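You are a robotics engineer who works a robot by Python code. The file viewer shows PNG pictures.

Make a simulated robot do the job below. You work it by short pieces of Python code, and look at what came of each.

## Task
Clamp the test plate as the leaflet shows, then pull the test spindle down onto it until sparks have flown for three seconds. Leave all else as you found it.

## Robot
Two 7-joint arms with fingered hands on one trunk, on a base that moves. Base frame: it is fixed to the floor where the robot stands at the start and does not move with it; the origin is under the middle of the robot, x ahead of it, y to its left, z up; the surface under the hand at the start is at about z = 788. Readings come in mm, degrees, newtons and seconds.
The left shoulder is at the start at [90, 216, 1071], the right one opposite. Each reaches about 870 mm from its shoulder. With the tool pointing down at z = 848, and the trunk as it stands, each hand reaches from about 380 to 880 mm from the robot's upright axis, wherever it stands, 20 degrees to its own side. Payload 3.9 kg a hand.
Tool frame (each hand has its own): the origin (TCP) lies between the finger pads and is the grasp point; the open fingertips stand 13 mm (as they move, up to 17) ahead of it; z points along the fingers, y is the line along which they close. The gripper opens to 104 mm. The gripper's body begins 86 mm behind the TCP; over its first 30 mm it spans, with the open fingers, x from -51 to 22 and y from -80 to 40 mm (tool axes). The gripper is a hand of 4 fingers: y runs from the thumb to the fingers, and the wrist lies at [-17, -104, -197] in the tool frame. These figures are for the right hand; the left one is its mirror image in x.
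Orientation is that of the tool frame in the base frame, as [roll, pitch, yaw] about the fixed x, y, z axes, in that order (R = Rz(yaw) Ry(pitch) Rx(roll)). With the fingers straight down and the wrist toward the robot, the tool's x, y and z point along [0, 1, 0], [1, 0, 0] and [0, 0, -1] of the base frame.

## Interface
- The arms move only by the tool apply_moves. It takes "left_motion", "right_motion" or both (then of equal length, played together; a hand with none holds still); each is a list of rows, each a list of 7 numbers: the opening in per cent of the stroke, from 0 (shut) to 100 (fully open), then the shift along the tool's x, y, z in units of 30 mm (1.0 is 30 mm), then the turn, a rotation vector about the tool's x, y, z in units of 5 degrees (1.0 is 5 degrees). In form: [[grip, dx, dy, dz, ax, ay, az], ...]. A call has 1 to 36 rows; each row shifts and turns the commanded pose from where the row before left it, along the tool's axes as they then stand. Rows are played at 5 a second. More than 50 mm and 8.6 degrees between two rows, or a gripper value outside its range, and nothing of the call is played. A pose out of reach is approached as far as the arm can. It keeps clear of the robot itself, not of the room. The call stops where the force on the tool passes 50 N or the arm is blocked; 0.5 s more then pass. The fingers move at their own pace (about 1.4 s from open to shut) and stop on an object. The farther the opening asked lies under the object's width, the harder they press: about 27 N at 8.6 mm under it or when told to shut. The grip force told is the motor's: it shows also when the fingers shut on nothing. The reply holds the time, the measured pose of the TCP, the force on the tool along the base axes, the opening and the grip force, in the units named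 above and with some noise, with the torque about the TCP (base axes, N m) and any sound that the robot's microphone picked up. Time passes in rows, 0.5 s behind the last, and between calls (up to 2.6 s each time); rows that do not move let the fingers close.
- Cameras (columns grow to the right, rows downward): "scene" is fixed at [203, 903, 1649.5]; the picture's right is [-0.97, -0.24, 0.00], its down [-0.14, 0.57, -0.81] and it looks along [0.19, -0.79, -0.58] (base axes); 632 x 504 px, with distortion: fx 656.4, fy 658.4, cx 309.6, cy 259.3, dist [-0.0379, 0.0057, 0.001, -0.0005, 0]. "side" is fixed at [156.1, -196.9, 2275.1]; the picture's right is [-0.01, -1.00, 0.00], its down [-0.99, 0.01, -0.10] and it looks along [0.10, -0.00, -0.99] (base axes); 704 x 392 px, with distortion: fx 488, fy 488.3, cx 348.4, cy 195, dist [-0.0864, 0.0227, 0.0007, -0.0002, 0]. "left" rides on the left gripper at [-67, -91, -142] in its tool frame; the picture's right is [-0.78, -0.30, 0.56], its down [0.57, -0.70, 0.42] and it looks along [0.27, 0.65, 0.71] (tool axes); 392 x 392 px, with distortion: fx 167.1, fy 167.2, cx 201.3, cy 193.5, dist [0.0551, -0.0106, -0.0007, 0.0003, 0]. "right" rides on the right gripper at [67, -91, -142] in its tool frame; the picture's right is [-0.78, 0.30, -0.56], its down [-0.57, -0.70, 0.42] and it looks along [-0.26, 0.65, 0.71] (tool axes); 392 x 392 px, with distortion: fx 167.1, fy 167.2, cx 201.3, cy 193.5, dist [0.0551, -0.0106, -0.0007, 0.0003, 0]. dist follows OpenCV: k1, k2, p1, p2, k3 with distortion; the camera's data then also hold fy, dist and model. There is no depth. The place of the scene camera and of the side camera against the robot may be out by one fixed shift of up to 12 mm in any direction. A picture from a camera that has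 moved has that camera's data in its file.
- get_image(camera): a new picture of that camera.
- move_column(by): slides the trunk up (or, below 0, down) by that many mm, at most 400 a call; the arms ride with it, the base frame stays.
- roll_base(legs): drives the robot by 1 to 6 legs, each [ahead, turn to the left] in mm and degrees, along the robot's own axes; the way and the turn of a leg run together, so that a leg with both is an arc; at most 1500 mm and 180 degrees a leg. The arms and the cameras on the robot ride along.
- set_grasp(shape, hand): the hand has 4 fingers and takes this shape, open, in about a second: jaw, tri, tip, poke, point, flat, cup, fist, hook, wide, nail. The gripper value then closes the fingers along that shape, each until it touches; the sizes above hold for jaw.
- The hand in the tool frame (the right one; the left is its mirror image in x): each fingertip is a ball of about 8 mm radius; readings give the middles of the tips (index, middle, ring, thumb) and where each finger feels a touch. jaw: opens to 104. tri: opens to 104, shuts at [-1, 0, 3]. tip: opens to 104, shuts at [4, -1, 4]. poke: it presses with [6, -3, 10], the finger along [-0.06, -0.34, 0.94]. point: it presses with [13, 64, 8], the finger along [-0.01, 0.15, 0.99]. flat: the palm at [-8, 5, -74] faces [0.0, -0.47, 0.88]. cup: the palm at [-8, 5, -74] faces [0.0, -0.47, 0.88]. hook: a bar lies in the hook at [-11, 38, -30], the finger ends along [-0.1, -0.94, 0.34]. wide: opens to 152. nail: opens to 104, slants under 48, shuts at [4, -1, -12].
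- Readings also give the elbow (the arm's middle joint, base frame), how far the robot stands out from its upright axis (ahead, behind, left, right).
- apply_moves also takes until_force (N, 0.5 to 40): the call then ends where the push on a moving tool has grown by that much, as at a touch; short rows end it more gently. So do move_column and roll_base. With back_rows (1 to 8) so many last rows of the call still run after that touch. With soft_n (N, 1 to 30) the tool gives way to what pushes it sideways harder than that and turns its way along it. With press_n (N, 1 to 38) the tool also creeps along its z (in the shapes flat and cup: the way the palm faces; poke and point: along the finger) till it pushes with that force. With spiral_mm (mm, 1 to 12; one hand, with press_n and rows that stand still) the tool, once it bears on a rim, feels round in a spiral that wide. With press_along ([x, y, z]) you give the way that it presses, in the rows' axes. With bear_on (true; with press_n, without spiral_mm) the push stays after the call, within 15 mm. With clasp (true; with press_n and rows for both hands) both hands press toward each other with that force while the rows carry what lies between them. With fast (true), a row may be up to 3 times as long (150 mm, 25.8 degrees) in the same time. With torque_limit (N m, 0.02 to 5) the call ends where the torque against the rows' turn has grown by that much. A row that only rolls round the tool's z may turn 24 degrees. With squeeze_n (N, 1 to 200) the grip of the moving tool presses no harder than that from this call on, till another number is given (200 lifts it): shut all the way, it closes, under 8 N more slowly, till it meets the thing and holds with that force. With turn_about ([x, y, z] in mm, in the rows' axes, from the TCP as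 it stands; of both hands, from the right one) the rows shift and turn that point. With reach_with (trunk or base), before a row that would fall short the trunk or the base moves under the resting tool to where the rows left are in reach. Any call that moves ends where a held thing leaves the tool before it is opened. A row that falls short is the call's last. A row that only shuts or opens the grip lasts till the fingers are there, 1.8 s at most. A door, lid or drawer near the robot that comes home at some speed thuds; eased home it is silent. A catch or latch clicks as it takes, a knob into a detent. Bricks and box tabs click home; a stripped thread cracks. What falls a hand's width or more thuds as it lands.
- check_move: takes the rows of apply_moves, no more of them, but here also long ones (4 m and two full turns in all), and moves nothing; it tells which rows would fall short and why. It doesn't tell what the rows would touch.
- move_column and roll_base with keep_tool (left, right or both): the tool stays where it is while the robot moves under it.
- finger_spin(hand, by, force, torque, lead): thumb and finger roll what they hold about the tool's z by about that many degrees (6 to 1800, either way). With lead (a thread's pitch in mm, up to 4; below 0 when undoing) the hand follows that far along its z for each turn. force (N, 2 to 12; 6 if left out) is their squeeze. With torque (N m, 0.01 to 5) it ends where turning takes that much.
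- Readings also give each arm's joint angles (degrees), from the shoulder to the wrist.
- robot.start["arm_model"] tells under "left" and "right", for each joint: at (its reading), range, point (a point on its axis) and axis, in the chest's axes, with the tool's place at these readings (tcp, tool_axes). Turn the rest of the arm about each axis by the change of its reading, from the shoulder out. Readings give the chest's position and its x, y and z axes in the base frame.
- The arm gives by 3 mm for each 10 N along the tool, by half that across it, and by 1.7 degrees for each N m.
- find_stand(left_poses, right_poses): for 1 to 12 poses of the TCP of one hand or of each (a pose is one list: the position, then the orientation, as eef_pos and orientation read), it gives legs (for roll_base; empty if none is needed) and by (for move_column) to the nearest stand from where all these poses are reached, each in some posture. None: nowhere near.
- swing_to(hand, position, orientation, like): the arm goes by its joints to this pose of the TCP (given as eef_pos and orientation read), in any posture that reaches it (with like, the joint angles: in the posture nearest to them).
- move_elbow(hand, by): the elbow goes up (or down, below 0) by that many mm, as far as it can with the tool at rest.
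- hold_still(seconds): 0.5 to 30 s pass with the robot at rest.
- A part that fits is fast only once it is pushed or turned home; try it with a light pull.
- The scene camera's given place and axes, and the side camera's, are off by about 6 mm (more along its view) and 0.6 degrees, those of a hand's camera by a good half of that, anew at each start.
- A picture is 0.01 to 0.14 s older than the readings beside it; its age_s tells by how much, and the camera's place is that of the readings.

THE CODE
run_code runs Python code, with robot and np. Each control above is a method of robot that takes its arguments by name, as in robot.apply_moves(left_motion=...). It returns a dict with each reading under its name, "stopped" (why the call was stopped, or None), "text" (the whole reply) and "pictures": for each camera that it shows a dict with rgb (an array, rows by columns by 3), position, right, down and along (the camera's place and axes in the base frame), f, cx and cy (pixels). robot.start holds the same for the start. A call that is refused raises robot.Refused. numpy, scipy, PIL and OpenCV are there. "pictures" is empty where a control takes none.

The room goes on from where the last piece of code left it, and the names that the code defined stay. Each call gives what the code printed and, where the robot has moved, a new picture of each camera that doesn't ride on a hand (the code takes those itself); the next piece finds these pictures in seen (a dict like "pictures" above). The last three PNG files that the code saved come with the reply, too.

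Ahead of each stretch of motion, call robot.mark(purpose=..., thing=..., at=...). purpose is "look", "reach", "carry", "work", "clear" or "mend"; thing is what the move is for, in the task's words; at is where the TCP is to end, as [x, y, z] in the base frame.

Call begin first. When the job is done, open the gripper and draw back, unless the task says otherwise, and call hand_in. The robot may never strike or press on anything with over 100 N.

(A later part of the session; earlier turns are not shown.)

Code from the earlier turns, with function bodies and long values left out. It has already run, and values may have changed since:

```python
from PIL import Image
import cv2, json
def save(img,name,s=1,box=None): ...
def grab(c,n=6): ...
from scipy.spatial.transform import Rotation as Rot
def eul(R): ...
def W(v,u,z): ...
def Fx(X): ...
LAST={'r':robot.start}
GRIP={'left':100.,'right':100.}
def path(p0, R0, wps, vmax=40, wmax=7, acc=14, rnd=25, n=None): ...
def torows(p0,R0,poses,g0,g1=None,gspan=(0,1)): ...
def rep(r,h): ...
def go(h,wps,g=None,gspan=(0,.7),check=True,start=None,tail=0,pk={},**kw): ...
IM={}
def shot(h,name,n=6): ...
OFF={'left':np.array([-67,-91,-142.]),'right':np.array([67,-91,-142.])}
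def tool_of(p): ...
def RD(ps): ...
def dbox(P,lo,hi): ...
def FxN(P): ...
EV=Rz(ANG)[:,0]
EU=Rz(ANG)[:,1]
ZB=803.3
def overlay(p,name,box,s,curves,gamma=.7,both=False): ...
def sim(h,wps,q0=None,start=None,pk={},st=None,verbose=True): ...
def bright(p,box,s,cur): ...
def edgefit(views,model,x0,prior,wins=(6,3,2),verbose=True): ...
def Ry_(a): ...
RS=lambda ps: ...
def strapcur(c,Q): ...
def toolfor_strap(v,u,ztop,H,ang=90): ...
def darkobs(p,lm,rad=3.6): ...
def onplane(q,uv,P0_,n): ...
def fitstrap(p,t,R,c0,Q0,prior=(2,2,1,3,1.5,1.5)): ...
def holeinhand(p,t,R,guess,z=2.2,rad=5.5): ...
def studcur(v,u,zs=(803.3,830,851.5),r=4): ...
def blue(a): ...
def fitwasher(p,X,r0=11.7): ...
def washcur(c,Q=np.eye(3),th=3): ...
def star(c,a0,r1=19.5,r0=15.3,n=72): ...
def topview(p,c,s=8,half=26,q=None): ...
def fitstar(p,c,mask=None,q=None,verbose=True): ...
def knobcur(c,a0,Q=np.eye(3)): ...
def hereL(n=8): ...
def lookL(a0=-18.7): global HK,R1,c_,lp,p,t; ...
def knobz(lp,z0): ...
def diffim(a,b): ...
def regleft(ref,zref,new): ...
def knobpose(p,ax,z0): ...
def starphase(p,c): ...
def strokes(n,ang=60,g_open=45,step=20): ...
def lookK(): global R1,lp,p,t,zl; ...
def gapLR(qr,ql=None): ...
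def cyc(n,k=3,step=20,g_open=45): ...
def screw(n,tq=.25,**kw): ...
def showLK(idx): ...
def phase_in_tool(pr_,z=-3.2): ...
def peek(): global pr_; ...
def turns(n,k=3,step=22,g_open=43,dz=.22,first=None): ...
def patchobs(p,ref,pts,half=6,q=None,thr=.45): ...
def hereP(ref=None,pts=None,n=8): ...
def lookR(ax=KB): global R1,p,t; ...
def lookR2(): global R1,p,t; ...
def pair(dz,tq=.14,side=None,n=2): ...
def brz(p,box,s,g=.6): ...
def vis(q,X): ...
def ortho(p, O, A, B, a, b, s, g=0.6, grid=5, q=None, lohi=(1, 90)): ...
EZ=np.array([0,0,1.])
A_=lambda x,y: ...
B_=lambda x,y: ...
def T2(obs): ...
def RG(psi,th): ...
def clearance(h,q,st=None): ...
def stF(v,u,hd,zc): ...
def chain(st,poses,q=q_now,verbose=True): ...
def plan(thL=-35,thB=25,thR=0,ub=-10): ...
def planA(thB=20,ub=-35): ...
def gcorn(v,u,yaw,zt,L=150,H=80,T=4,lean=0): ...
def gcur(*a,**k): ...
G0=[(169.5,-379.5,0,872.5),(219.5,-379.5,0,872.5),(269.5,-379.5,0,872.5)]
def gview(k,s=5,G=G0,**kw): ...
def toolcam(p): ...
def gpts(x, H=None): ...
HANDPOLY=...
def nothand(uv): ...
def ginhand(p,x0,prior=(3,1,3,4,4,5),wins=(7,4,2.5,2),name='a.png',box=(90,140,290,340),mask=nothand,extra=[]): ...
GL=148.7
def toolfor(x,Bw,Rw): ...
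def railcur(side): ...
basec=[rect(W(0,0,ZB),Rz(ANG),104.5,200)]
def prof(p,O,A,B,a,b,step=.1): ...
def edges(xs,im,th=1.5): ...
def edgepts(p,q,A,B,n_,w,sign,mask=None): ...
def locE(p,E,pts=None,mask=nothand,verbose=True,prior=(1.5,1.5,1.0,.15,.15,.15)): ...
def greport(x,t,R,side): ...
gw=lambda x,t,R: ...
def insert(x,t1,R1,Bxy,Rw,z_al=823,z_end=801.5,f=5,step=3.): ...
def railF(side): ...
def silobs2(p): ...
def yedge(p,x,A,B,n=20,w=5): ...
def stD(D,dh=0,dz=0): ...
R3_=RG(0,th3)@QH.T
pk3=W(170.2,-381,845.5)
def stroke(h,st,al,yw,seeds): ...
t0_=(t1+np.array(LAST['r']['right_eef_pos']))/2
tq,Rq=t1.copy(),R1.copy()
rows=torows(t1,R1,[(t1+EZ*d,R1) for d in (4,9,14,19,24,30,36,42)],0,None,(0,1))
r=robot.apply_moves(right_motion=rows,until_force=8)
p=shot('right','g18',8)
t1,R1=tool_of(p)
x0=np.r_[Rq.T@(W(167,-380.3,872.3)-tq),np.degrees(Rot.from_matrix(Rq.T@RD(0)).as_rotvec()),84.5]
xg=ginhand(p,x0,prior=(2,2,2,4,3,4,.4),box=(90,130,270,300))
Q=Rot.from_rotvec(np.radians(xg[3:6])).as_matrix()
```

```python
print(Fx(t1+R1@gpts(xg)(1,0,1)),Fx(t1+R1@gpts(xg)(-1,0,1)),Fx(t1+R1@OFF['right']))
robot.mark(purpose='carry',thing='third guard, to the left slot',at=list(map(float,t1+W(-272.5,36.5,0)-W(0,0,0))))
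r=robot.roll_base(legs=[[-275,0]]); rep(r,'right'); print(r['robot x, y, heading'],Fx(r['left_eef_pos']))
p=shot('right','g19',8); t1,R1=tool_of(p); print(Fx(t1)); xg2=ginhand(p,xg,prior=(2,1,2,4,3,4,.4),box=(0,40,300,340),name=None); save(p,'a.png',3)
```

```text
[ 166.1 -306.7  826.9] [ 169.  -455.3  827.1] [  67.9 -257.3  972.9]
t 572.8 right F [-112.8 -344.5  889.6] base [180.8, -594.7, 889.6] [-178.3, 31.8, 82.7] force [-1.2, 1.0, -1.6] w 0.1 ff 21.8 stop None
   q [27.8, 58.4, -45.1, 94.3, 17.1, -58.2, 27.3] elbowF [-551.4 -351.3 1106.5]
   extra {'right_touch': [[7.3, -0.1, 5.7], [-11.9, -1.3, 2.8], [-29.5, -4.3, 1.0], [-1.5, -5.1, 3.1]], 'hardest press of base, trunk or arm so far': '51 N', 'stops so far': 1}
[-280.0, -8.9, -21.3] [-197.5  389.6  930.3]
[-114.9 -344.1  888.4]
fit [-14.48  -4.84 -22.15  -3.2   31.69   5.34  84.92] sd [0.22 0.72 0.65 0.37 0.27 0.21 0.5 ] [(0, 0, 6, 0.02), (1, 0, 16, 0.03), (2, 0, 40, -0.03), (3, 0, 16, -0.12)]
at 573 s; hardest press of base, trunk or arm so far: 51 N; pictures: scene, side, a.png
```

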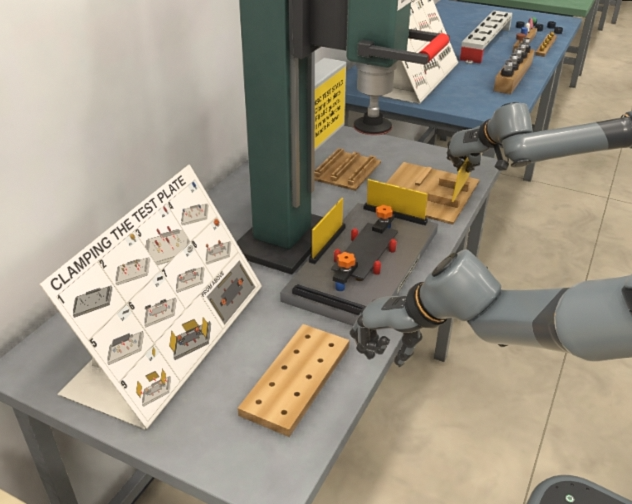

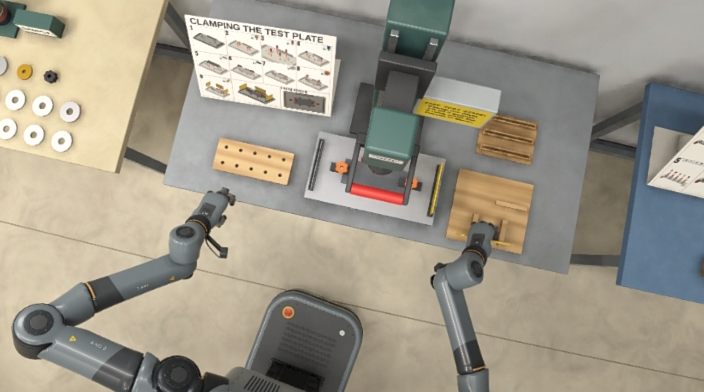

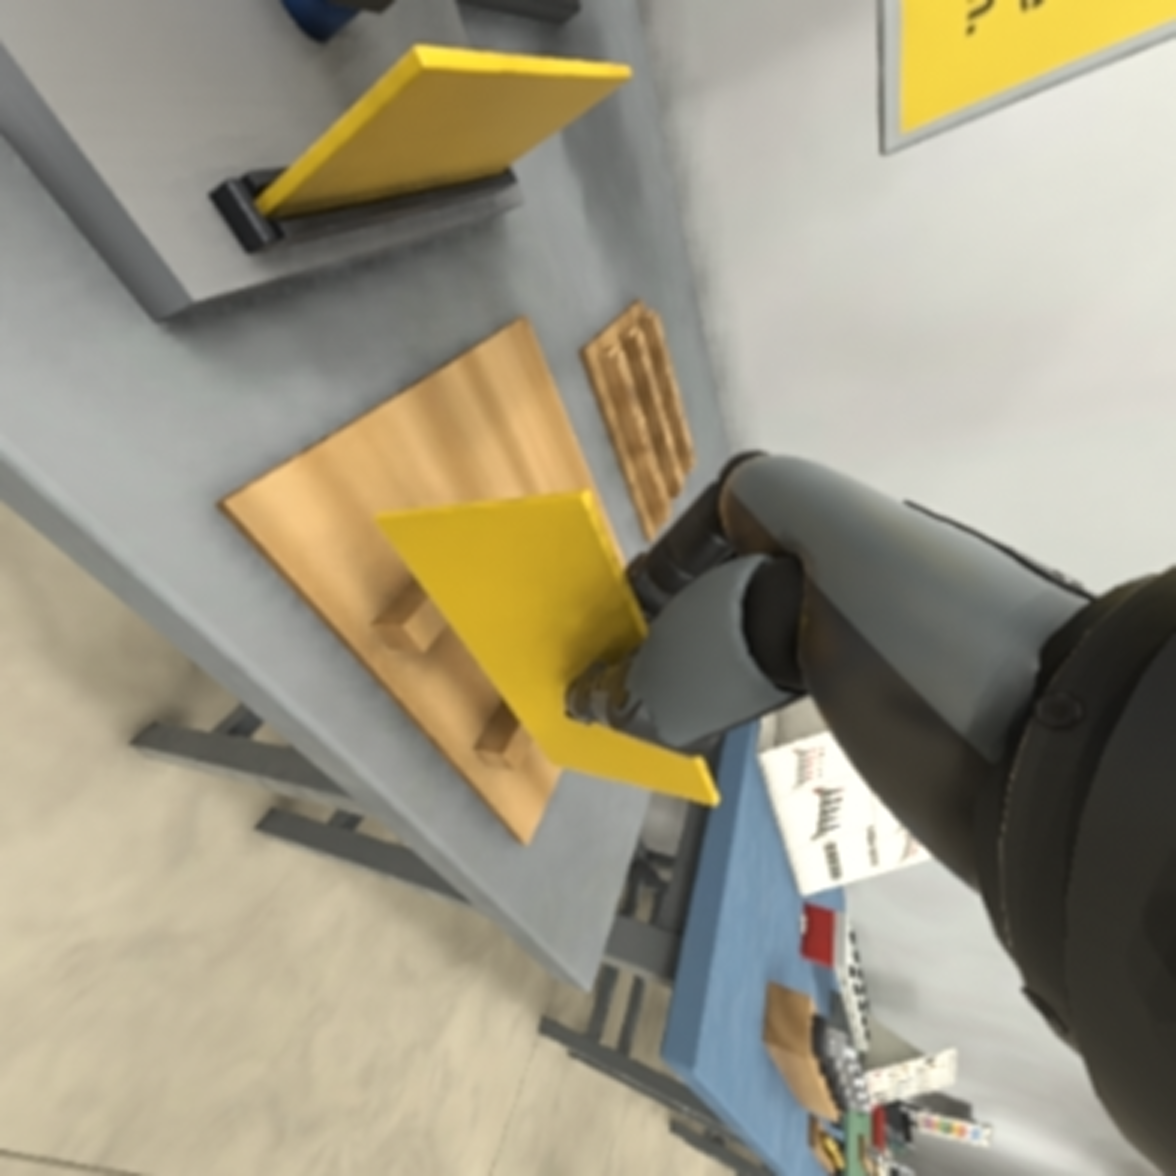

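```python
xg=(xg+xg2)/2
tp,Rp=toolfor(xg,W(0,185,832),RD(90)); print(Fx(tp),eul(Rp))
Qg=Rot.from_rotvec(np.radians(xg[3:6])).as_matrix(); RGd=lambda psi:RD(psi)@Qg.T
wps=[(W(-135,-220,912),RGd(3)),(W(-135,-70,910),RGd(18)),(W(-125,110,903),RGd(82)),(W(-70,Fx(tp)[1]-2,895),Rp),(tp,Rp)]
pk=dict(vmax=38,acc=10,rnd=[40,50,50,30])
q=sim('right',wps,start=(t1,R1),pk=pk)
def obst(X):
    P=FxN(np.atleast_2d(X)); o={'Rguard':dbox(P,(-75,-187,800),(75,-183,888)),'base':dbox(P,(-105,-200,780),(105,200,803.3)),'Rrail':dbox(P,(-80,-193,800),(80,-177,819)),'Lrail':dbox(P,(-80,177,800),(80,193,819)),'knobL':dbox(P,(-20,85,800),(20,126,866)),'knobR':dbox(P,(-20,-126,800),(20,-85,866)),'work':dbox(P,(-53,-155,800),(53,155,834))}
    return min((round(float(v.min()),1),k) for k,v in o.items())
for t_,R_ in path(t1,R1,wps,**pk):
    P_=gpts(xg); G_=np.array([t_+R_@P_(i,0,k) for i in np.linspace(-1,1,11) for k in(0,.5,1)]); Hh=t_+np.array([[-11,45,-22],[10,35,-22],[-11,30,-1],[7,7,4],[0,-8,3],[0,-40,-35]])@R_.T
    print(np.round(Fx(t_)).astype(int),obst(G_),obst(Hh))
```

```text
[ -0.7 188.1 889.9] [-174.5   31.4  173.5]
clear (40, 'disc') at [ -0.7 188.1 889.9] end (40, 'disc') ikerr 0.0 min|q6| 37 maxdq 12 margin 30 [ 71.7   7.4 -71.6  50.7  81.5 -37.4 -63.2]
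[-116 -338  889] (71.7, 'base') (129.1, 'Rguard')
[-118 -323  892] (60.4, 'base') (114.4, 'Rguard')
[-122 -298  897] (48.1, 'base') (91.3, 'Rguard')
[-128 -264  904] (50.6, 'base') (62.7, 'Rguard')
[-133 -228  909] (57.9, 'base') (43.7, 'Rguard')
[-135 -190  912] (59.6, 'base') (40.2, 'Rguard')
[-135 -153  911] (56.0, 'base') (48.6, 'Rguard')
[-135 -116  911] (45.6, 'Rguard') (78.4, 'Rguard')
[-135  -78  910] (49.6, 'base') (94.5, 'work')
[-134  -50  909] (48.0, 'base') (93.8, 'work')
[-133  -30  908] (45.6, 'work') (93.2, 'work')
[-132  -11  908] (37.4, 'work') (92.8, 'work')
[-131    8  907] (29.9, 'work') (92.6, 'work')
[-130   28  906] (23.5, 'work') (92.7, 'work')
[-128   47  905] (18.3, 'work') (93.0, 'work')
[-127   66  905] (14.5, 'work') (93.5, 'work')
[-126   86  904] (12.3, 'work') (94.1, 'work')
[-120  110  903] (10.6, 'work') (91.3, 'work')
[-102  142  900] (7.7, 'work') (78.1, 'work')
[-79 172 896] (12.7, 'work') (65.8, 'work')
[-48 186 893] (16.5, 'Lrail') (62.0, 'work')
[-22 187 891] (14.6, 'Lrail') (58.4, 'knobL')
[ -7 188 890] (13.4, 'Lrail') (58.4, 'knobL')
[ -1 188 890] (13.0, 'Lrail') (58.4, 'knobL')
at 573 s; hardest press of base, trunk or arm so far: 51 N; pictures: none, as the robot has not moved
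```

```python
wps=[(W(-135,-220,912),RGd(3)),(W(-138,-70,914),RGd(18)),(W(-132,110,909),RGd(82)),(W(-75,Fx(tp)[1]-2,898),Rp),(tp,Rp)]
robot.mark(purpose='carry',thing='third guard, to the left slot',at=list(map(float,tp)))
r=go('right',wps,start=(t1,R1),pk=pk,tail=1); print(LAST['check']['text'][:200])
p=shot('right','g20',8); xg2=ginhand(p,xg,prior=(2,1,2,4,3,4,.4),name=None)
EL=[(W(-72,177.4,ZB),W(-5,177.4,ZB),12,-EU),(W(5,177.4,ZB),W(72,177.4,ZB),12,-EU),(W(-104.7,195,ZB),W(-104.7,110,ZB),12,EV)]
t1,R1=tool_of(p); greport(xg2,t1,R1,'L')
overlay(p,'a.png',(0,60,330,392),3,railcur('L')[:2]+basec+gw(xg2,t1,R1),.7)
```

```text
t 578.0 right F [  4.3 189.6 888.3] base [419.4, -102.7, 888.3] [-174.5, 31.0, 173.6] force [-0.2, -0.7, -1.4] w 0.1 ff 21.9 stop None
   q [70.5, 6.8, -69.6, 50.6, 79.3, -38.6, -63.3] elbowF [-365.7  -93.5 1147.7]
   extra {'right_touch': [[8.1, 0.2, 4.7], [-11.6, -2.1, 2.8], [-28.4, -4.7, -0.4], [-0.1, -4.9, 2.9]], "right joints allow a turn about the tool's z of": [70.0, -10.0], 'hardest press of base, trunk or arm so far': '51 N', 'stops so far': 1}
every row is in reach
right fingertips at the last pose, as now bent (base frame): [[415.0, -99.0, 879.0], [429.0, -102.0, 890.0], [444.0, -105.0, 901.0], [419.0, -114.0, 886.0]]
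fit [-13.06  -3.29 -17.79  -3.66  29.92   6.15  84.82] sd [0.2  0.53 0.6  0.26 0.25 0.18 0.39] [(0, 0, 6, -0.22), (1, 0, 15, 0.0), (2, 0, 40, -0.0), (3, 0, 16, -0.04)]
guard bottom ends [-68.1 189.  823.1] [ 80.6 186.9 826.7] mid [  6.3 187.9 824.9] top mid [  4.2 187.3 909.7]
at 578 s; hardest press of base, trunk or arm so far: 51 N; pictures: scene, side, a.png
```

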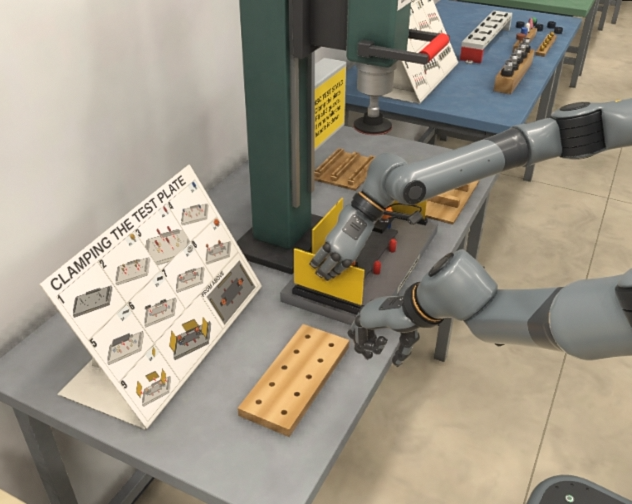

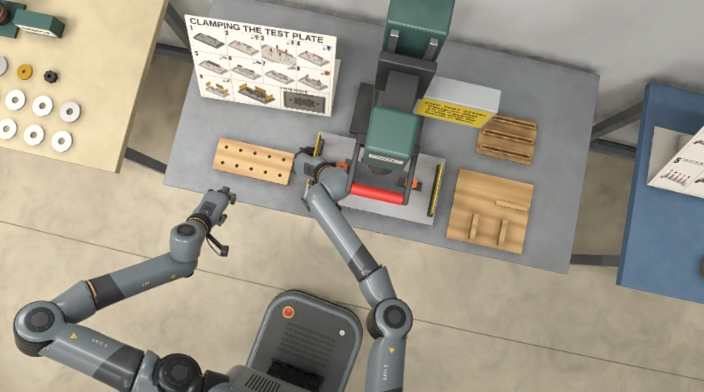

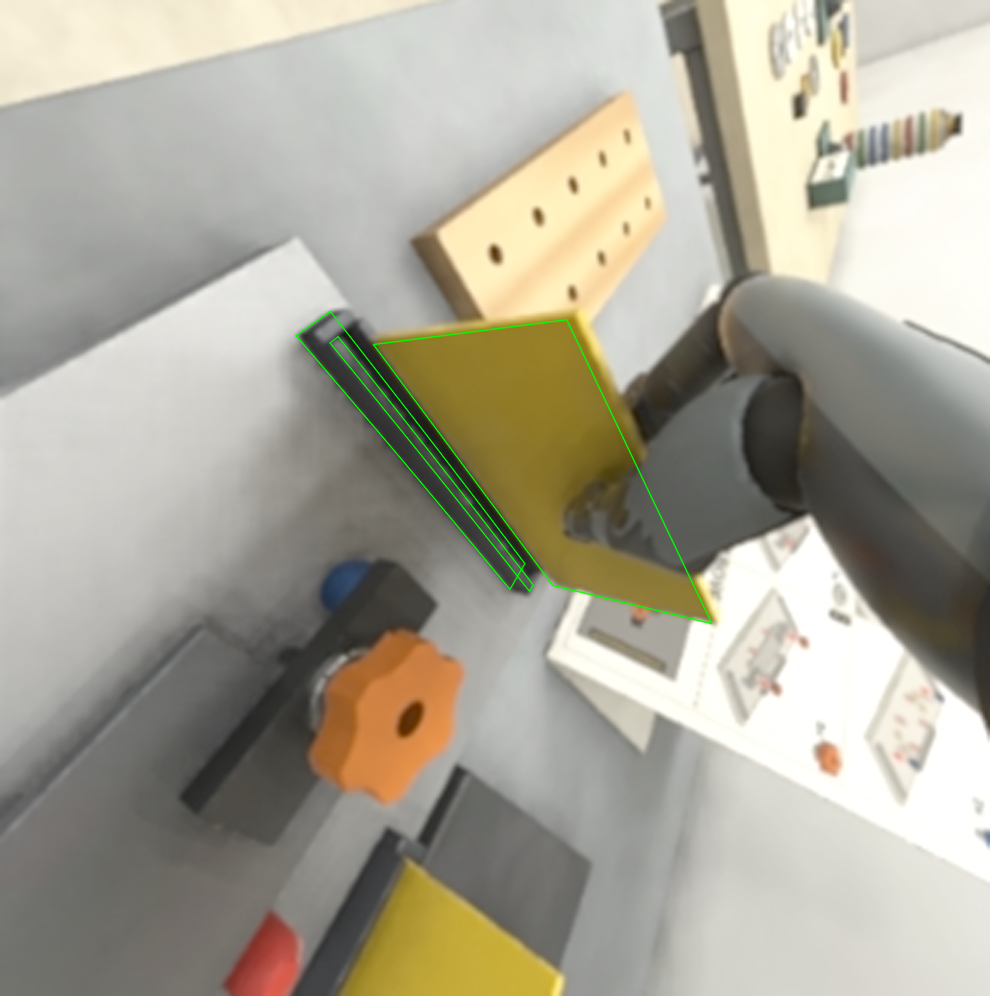

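```python
def ypic(p):
    a=p['rgb'].astype(np.float32); Y=np.clip((np.minimum(a[...,0],a[...,1]*1.2)-a[...,2])*1.3,0,255); o=dict(p); o['rgb']=np.repeat(Y[...,None],3,2); return o
def ginhand2(p,x0,ymid,wins=(5,3,2)):
    q=toolcam(p); cam=q['position']
    def full(w):
        x=np.array(w,float).copy(); Q=Rot.from_rotvec(np.radians(x[3:6])).as_matrix(); x[1]=w[1]+(Q[0,1]*(0-x[0])+Q[2,1]*(3.5-x[2]))/Q[1,1]; return x
    def model(w):
        x=full(w); P_=gpts(x); Q=Rot.from_rotvec(np.radians(x[3:6])).as_matrix(); j=1 if (Q.T@(cam-x[:3]))[0]>GL/2 else -1
        return [(P_(1,1,0),P_(.2,1,0),[0],16),(P_(-.6,1,0),P_(-1,1,0),[0],10),(P_(1,j,0),P_(1,j,1),[0],16),(P_(1,-1,1),P_(-1,-1,1),[0],30),(P_(-1,-1,0),P_(-1,-1,1),[0],16)]
    w0=np.array(x0,float).copy(); w0[1]=ymid; w0[6]=84.6
    return full(edgefit([(ypic(p),q,lambda uv:np.array([cv2.pointPolygonTest(HANDPOLY,(float(a),float(b)),True)<0 for a,b in uv]))],model,w0,np.array([3,.15,3,4,4,4,.2]),wins))
for k in ('g18','g19','g20'):
    x_=ginhand2(IM[k],xg,-3.0); print(k,x_,'bottom',gpts(x_)(0,0,1))
xg3=x_
z,t1,R1=locE(p,EL,pts=silobs2(p),mask=None); greport(xg3,t1,R1,'L')
pl=shot('left','gl1',8); S6=grab('scene',10); S6['h']='scene'
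cur=railcur('L')[:1]+gw(xg3,t1,R1)
Image.fromarray(bright(p,(85,145,255,280),5,railcur('L')[:2]+gw(xg3,t1,R1))).save('a.png')
Image.fromarray(bright(S6,(280,235,380,320),8,cur)).save('b.png')
overlay(pl,'c.png',(200,60,392,300),4,cur,.8)
```

```text
fit [-14.14  -3.   -22.31  -3.56  31.45   5.33  84.63] sd [0.13 0.14 0.21 0.16 0.14 0.12 0.2 ] [(0, 0, 4, 0.05), (1, 0, 8, -0.04), (2, 0, 16, -0.03), (3, 0, 30, -0.02), (4, 0, 16, -0.08)]
g18 [-14.1  -5.4 -22.3  -3.6  31.4   5.3  84.6] bottom [29.7  1.7 49.7]
fit [-14.71  -3.01 -22.85  -3.1   32.17   5.17  84.62] sd [0.14 0.14 0.21 0.16 0.14 0.12 0.2 ] [(0, 0, 4, 0.04), (1, 0, 8, -0.04), (2, 0, 16, -0.04), (3, 0, 30, 0.0), (4, 0, 16, 0.0)]
g19 [-14.7  -5.2 -22.9  -3.1  32.2   5.2  84.6] bottom [30.1  1.2 48.7]
fit [-12.93  -2.94 -22.63  -3.54  30.72   5.4   84.59] sd [0.16 0.17 0.25 0.18 0.17 0.13 0.2 ] [(0, 0, 5, -0.01), (1, 0, 8, -0.06), (2, 0, 14, 0.04), (3, 0, 30, -0.0), (4, 0, 16, -0.04)]
g20 [-12.9  -5.2 -22.6  -3.5  30.7   5.4  84.6] bottom [30.   1.8 49.9]
locE dF [0.2 0.4 0.1] rot [ 0.   -0.    0.02] TCP [  2.3 189.1 887.6] edges [(12, 0.0), (12, 0.03), (10, 0.0)] pts []
guard bottom ends [-71.6 186.2 828.6] [ 77.1 185.9 830.2] mid [  2.7 186.1 829.4] top mid [  1.9 186.  914. ]
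at 578 s; hardest press of base, trunk or arm so far: 51 N; pictures: a.png, b.png, c.png
```

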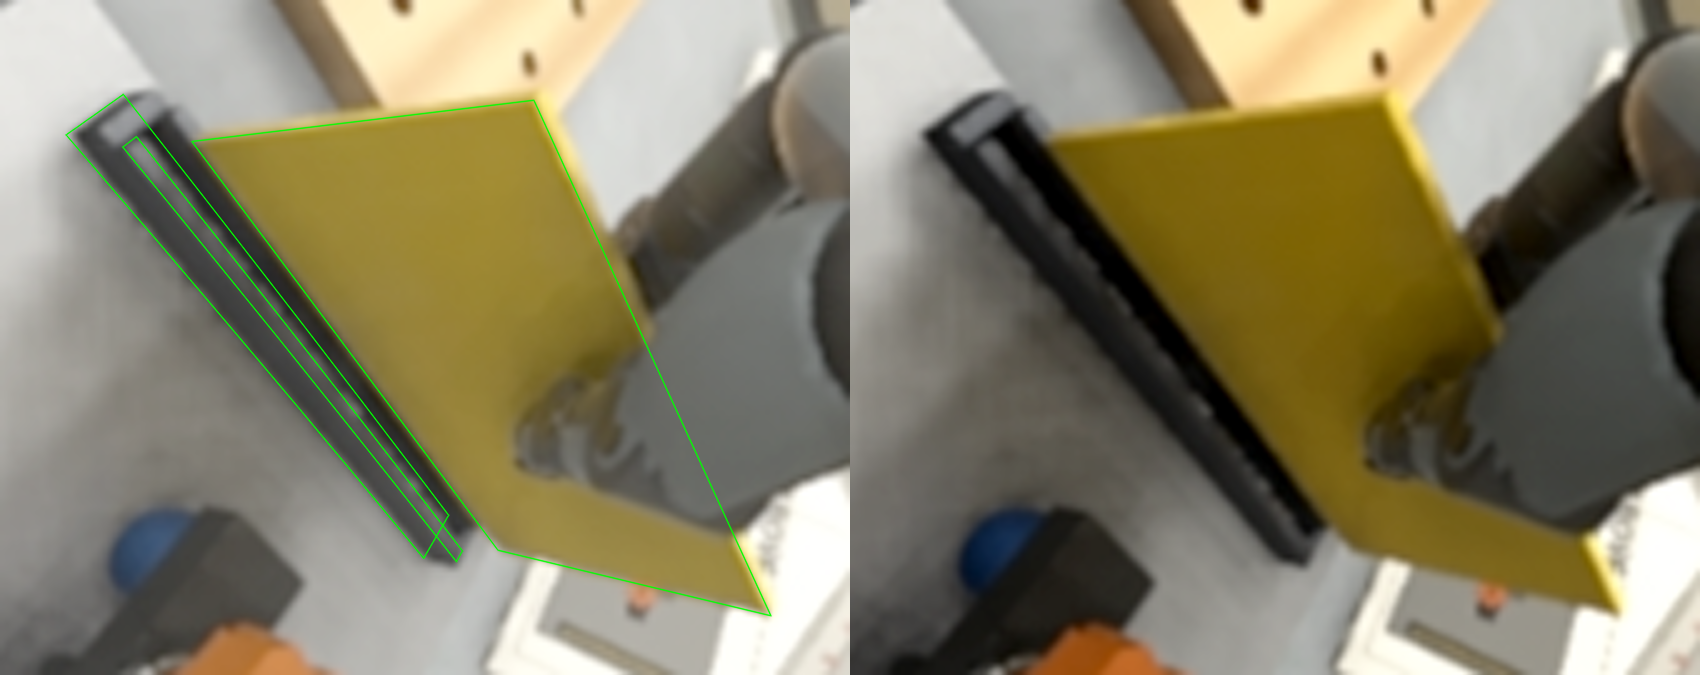

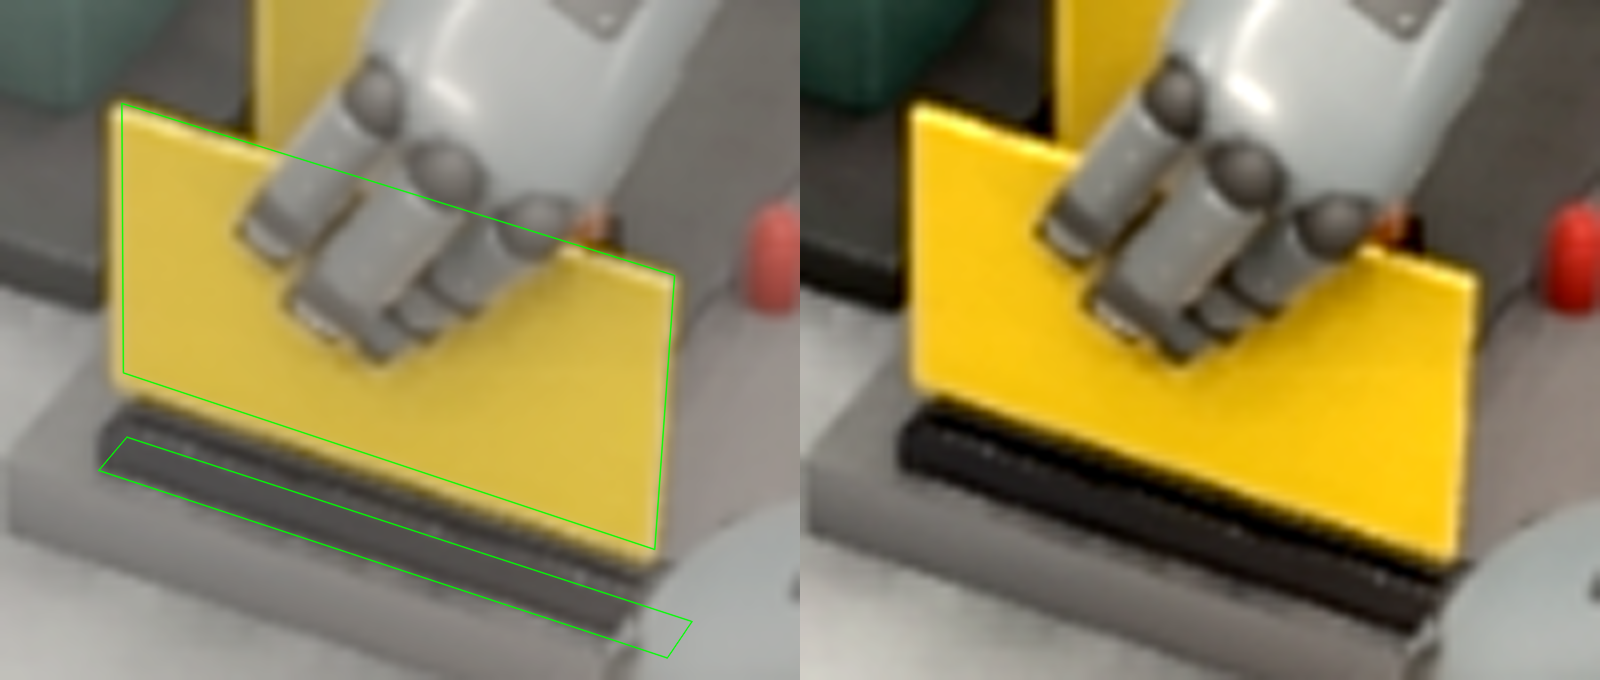

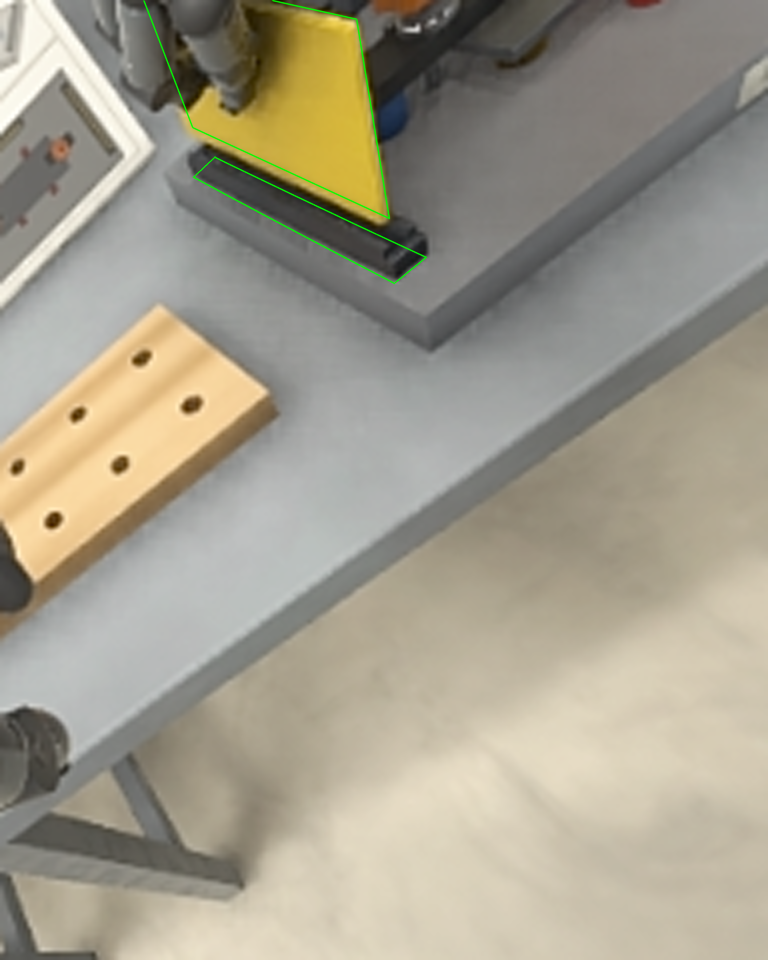

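```python
xg=(2*xg3+ginhand2(IM['g18'],xg,-3.0))/3; greport(xg,t1,R1,'L')
robot.mark(purpose='work',thing='third guard into the left slot',at=list(map(float,W(-.5,188,861))))
r=insert(xg,t1,R1,W(-.2,185,0),RD(90),z_al=823,z_end=799.5,f=5.5)
p=shot('right','g21',8); z,t1,R1=locE(p,EL,pts=[],mask=None); greport(xg,t1,R1,'L')
seat=[np.array([W(a,183,z_) for a,z_ in((74.4,ZB),(74.4,887.8),(-74.4,887.8),(-74.4,ZB),(74.4,ZB))])]
Image.fromarray(bright(p,(85,145,255,280),5,railcur('L')[:1]+seat)).save('a.png')
```

```text
fit [-14.14  -3.   -22.31  -3.56  31.45   5.33  84.63] sd [0.13 0.14 0.21 0.16 0.14 0.12 0.2 ] [(0, 0, 4, 0.05), (1, 0, 8, -0.04), (2, 0, 16, -0.03), (3, 0, 30, -0.02), (4, 0, 16, -0.08)]
guard bottom ends [-71.6 186.2 829. ] [ 77.1 185.9 829.9] mid [  2.8 186.  829.5] top mid [  2.3 186.  914.1]
t 580.2 right F [  1.4 186.  869.2] base [415.7, -105.5, 869.2] [-174.2, 31.5, 174.0] force [0.5, -0.7, 1.0] w 0.1 ff 21.9 stop stopped in row 9 (right hand): the force on the tool changed by as much as was asked; the commanded pose now lies on the row's line, as far along as the tool got
   q [68.9, 5.6, -69.8, 48.5, 79.1, -36.9, -65.5] elbowF [-367.4  -92.2 1137.6]
   extra {'right_touch': [[8.8, 2.8, 4.9], [-11.2, -0.3, 3.4], [-28.7, -2.1, 0.4], [-1.5, -2.6, 3.2]], "right joints allow a turn about the tool's z of": [60.0, -10.0], 'hardest press of base, trunk or arm so far': '51 N', 'stops so far': 1, 'stopped in row 9 (right hand)': "the force on the tool changed by as much as was asked; the commanded pose now lies on the row's line, as far along as the tool got"}
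aim end [ -0.3 188.1 857.6] torque [-0.08, -0.11, 0.07]
locE dF [0.4 0.7 0.2] rot [ 0.01  0.01 -0.01] TCP [  0.6 186.5 868.2] edges [(12, -0.06), (12, 0.02), (12, 0.02)] pts []
guard bottom ends [-72.7 183.2 808.9] [ 76.  183.3 811.3] mid [  1.7 183.3 810.1] top mid [  0.3 183.5 894.7]
at 580 s; hardest press of base, trunk or arm so far: 51 N; pictures: scene, side, a.png
```

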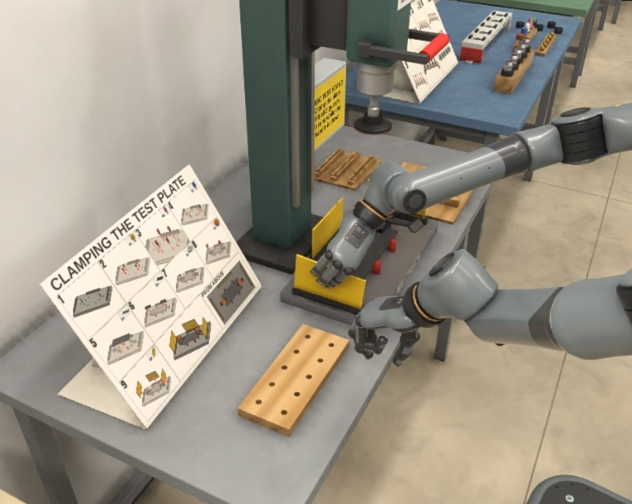

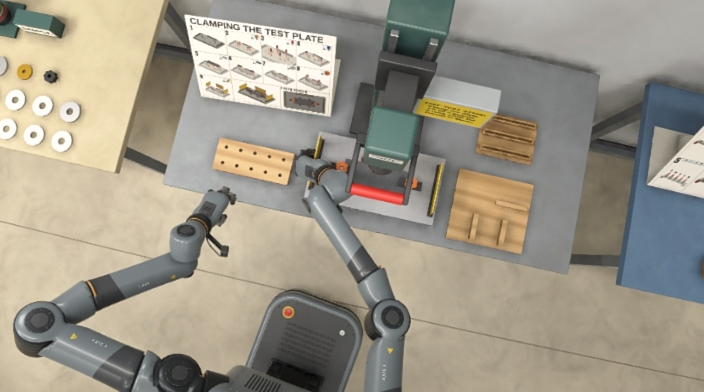

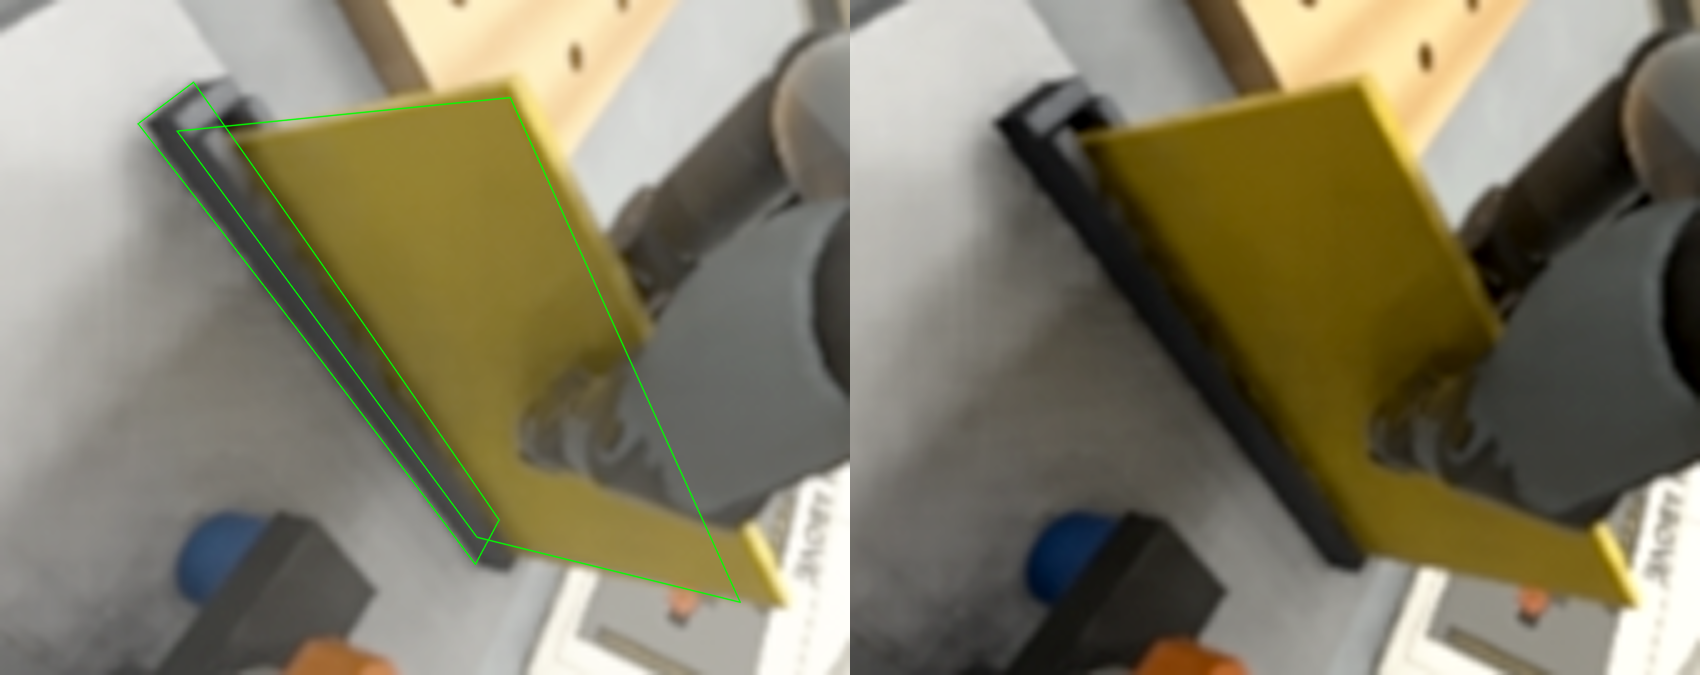

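```python
def ginhand3(p,x0,ymid,wins=(7,4,3,2)):
    q=toolcam(p); cam=q['position']
    def full(w):
        x=np.array(w,float).copy(); Q=Rot.from_rotvec(np.radians(x[3:6])).as_matrix(); x[1]=w[1]+(Q[0,1]*(0-x[0])+Q[2,1]*(3.5-x[2]))/Q[1,1]; return x
    def model(w):
        x=full(w); P_=gpts(x)
        return [(P_(1,1,0),P_(.2,1,0),[0],16),(P_(-.6,1,0),P_(-1,1,0),[0],10),(P_(1,1,0),P_(1,1,.75),[0],16),(P_(-1,-1,0),P_(-1,-1,.8),[0],16)]
    w0=np.array(x0,float).copy(); w0[1]=ymid; w0[6]=84.6
    return full(edgefit([(ypic(p),q,lambda uv:np.array([cv2.pointPolygonTest(HANDPOLY,(float(a),float(b)),True)<0 for a,b in uv]))],model,w0,np.array([4,.3,4,2,6,2,.01]),wins))
xn=ginhand3(p,xg+np.array([1,0,0,0,-3,0,0]),-.3); greport(xn,t1,R1,'L')
S6=grab('scene',10); S6['h']='scene'; pl=shot('left','gl2',8)
gwo=lambda x,t,R:[np.array([t+R@gpts(x)(*c) for c in((1,1,0),(-1,1,0),(-1,1,1),(1,1,1),(1,1,0))])]
Image.fromarray(bright(p,(85,145,255,280),5,gw(xn,t1,R1))).save('a.png')
Image.fromarray(bright(S6,(280,235,380,320),8,railcur('L')[:1]+gwo(xn,t1,R1))).save('b.png')
Image.fromarray(bright(pl,(235,55,320,140),9,railcur('L')[:1]+gwo(xn,t1,R1))).save('c.png')
```

```text
fit [-11.46  -0.26 -23.18  -3.55  26.7    6.44  84.6 ] sd [0.18 0.3  0.44 0.51 0.29 0.27 0.01] [(0, 0, 6, 0.04), (1, 0, 7, -0.02), (2, 0, 11, 0.02), (3, 0, 16, -0.02)]
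guard bottom ends [-68.2 187.4 803.1] [ 79.9 185.4 816.5] mid [  5.8 186.4 809.8] top mid [ -1.8 186.  894.1]
at 580 s; hardest press of base, trunk or arm so far: 51 N; pictures: a.png, b.png, c.png
```

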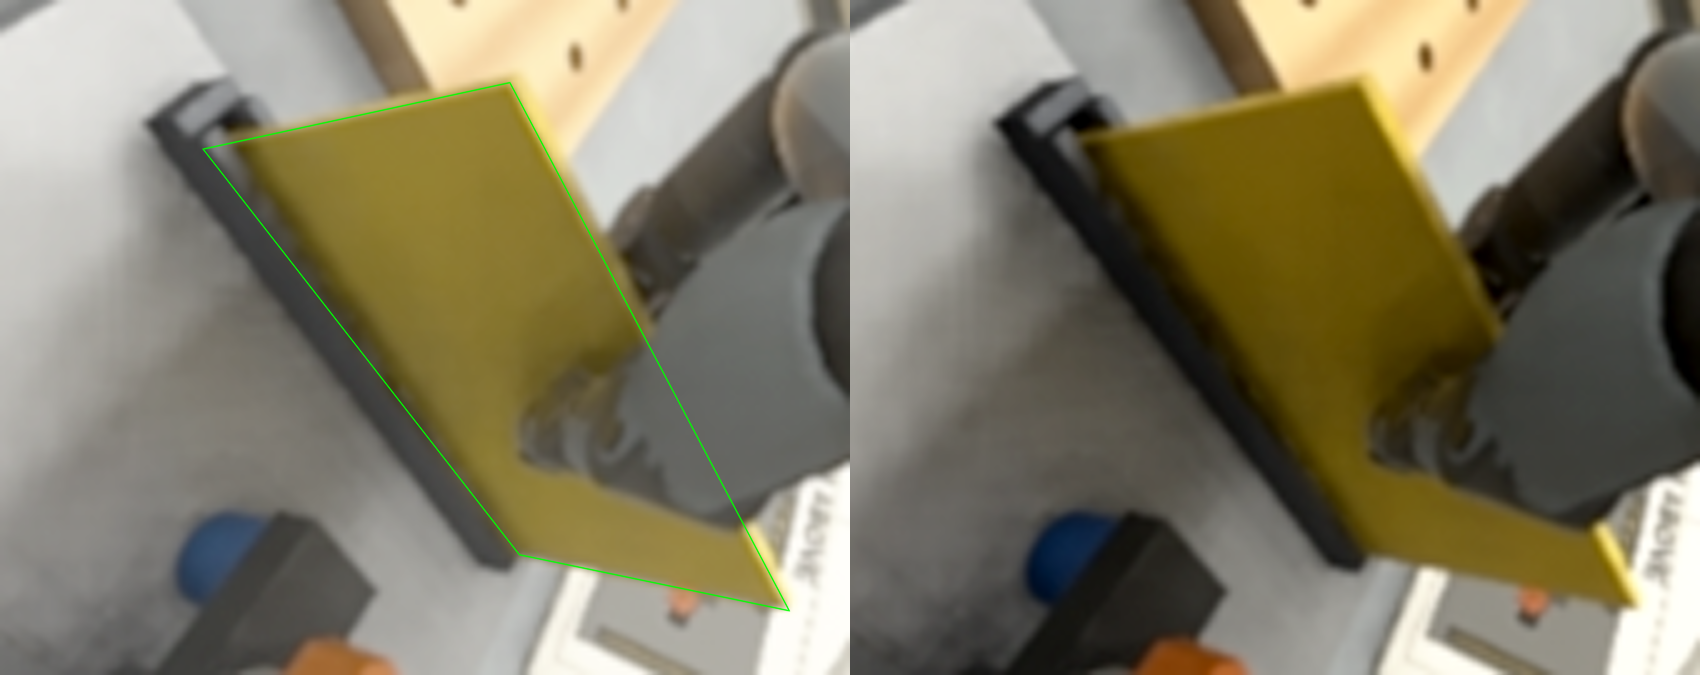

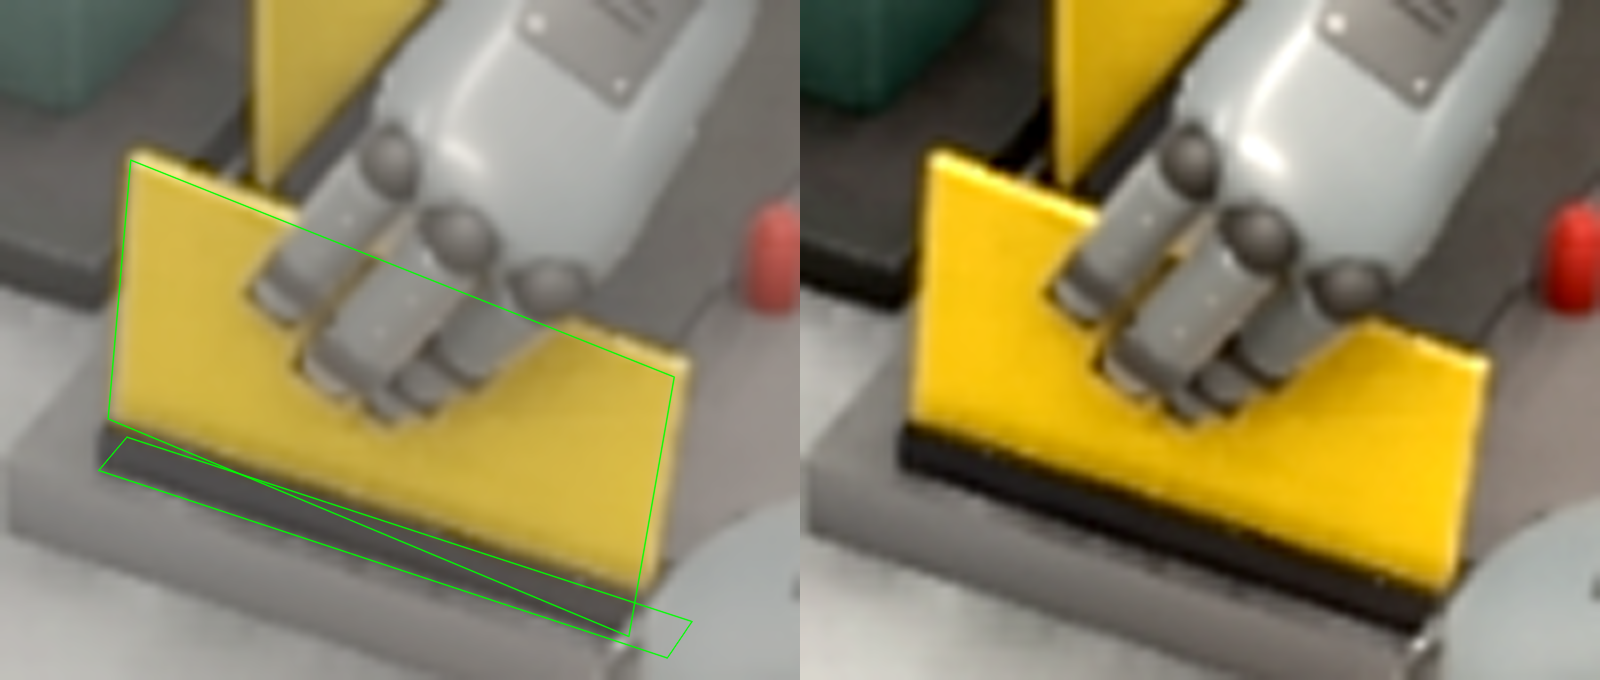

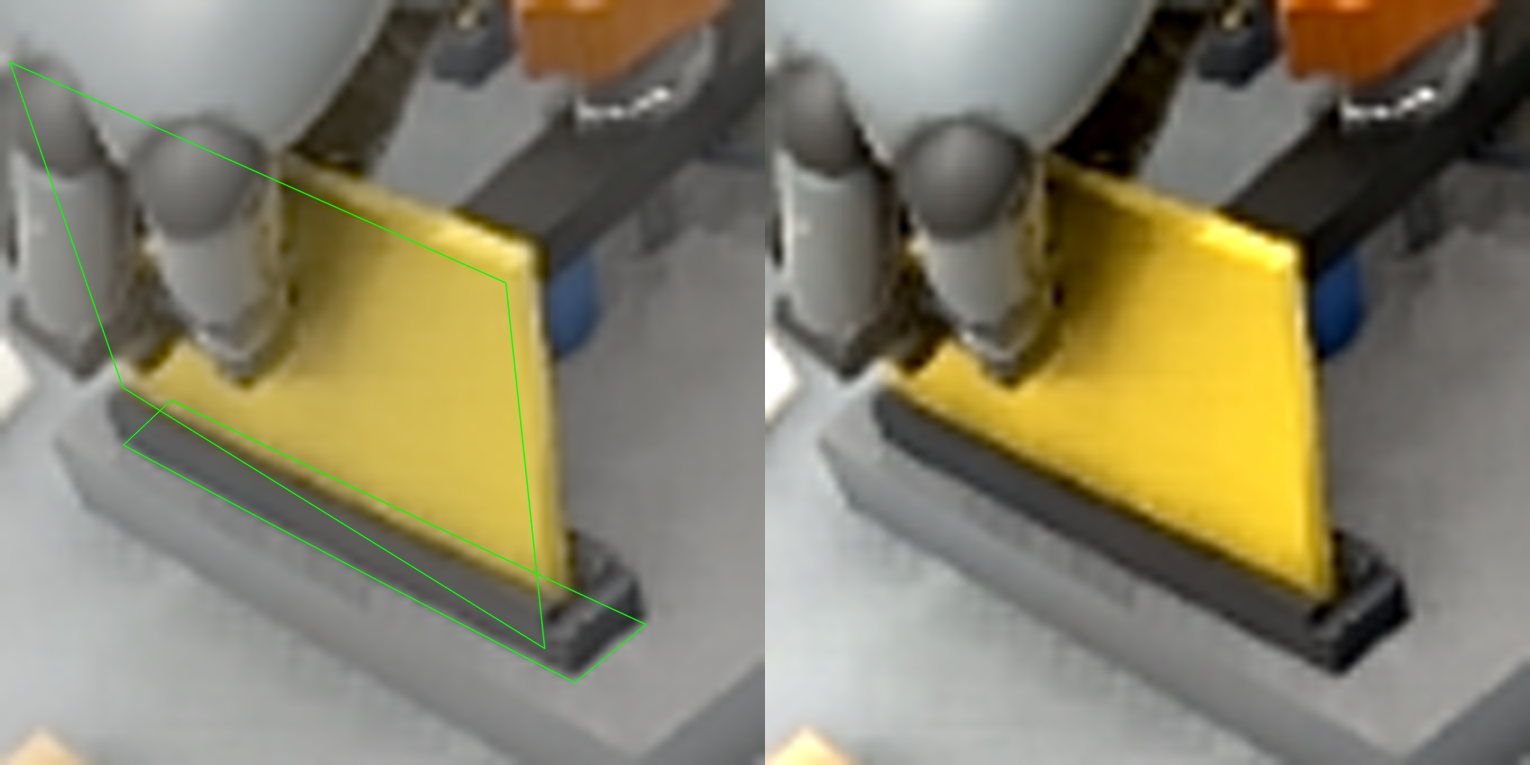

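```python
C0=t1+R1@gpts(xn)(1,0,1); th=np.degrees(np.arctan2(816.5-803.1,148.1)); print(th)
def pz(dv,dz,a):
    Q=Rot.from_rotvec(np.radians(a)*EU).as_matrix(); return (C0+EV*dv+EZ*dz+Q@(t1-C0),Q@R1)
poses=[pz(-.5,1.8,0),pz(-3.2,2.2,0),pz(-6.2,2.2,0),pz(-6.4,1.8,.8)]+[pz(-6.3,1.8-1.3*f,.8+(th-.8)*f) for f in (.33,.67,1)]+[pz(-6.3,d,th) for d in (-1.5,-3.5)]
print([np.round(Fx(a),1).tolist() for a,b in poses])
robot.mark(purpose='mend',thing='third guard, off the end stop and into the left slot',at=list(map(float,poses[-3][0])))
r=robot.apply_moves(right_motion=torows(t1,R1,poses,0,None,(0,1)),until_force=5.5); rep(r,'right'); print(r['right_wrist_torque'])
p=shot('right','g22',8); z,t1,R1=locE(p,EL,pts=[],mask=None); xn2=ginhand3(p,xn,-.8); greport(xn2,t1,R1,'L')
S6=grab('scene',10); S6['h']='scene'
seato=[np.array([W(a,187,z_) for a,z_ in((75,ZB),(75,888),(-75,888),(-75,ZB),(75,ZB))])]
Image.fromarray(bright(p,(85,145,255,280),5,seat)).save('a.png')
Image.fromarray(bright(S6,(280,235,380,320),8,seato)).save('b.png')
```

```text
5.170010616574397
[[0.1, 186.5, 870.0], [-2.6, 186.5, 870.4], [-5.6, 186.5, 870.4], [-4.9, 186.5, 869.0], [-3.2, 186.5, 866.8], [-1.6, 186.5, 864.5], [-0.1, 186.5, 862.2], [-0.1, 186.5, 860.2], [-0.1, 186.5, 858.2]]
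t 582.7 right F [ -0.7 186.6 862.3] base [413.8, -104.4, 862.3] [-175.1, 26.4, 173.7] force [1.1, -1.1, 1.0] w 0.1 ff 22.3 stop stopped in row 9 (right hand): the force on the tool changed by as much as was asked; the commanded pose now lies on the row's line, as far along as the tool got
   q [72.0, -2.1, -63.9, 33.0, 87.4, -43.2, -77.1] elbowF [-372.   -48.3 1154.3]
   extra {'right_touch': [[8.3, 1.9, 4.5], [-11.3, 0.4, 4.2], [-29.1, -1.5, 0.1], [-1.5, -3.1, 2.5]], "right joints allow a turn about the tool's z of": [20.0, 0.0], 'hardest press of base, trunk or arm so far': '51 N', 'stops so far': 1, 'stopped in row 9 (right hand)': "the force on the tool changed by as much as was asked; the commanded pose now lies on the row's line, as far along as the tool got"}
[-0.02, -0.07, 0.07]
locE dF [0.5 0.8 0.2] rot [ 0.   -0.    0.05] TCP [ -0.2 187.8 860.9] edges [(12, -0.05), (12, 0.05), (12, 0.0)] pts []
fit [ -9.48  -0.9  -23.27  -3.35  24.72   6.15  84.6 ] sd [0.15 0.34 0.4  0.54 0.26 0.31 0.01] [(0, 0, 7, -0.03), (1, 0, 7, 0.04), (2, 0, 16, -0.01), (3, 0, 16, 0.08)]
guard bottom ends [-73.5 187.2 799.1] [ 75.1 186.7 803.9] mid [  0.8 187.  801.5] top mid [ -1.9 186.7 886.1]
at 583 s; hardest press of base, trunk or arm so far: 51 N; pictures: scene, side, a.png, b.png
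```

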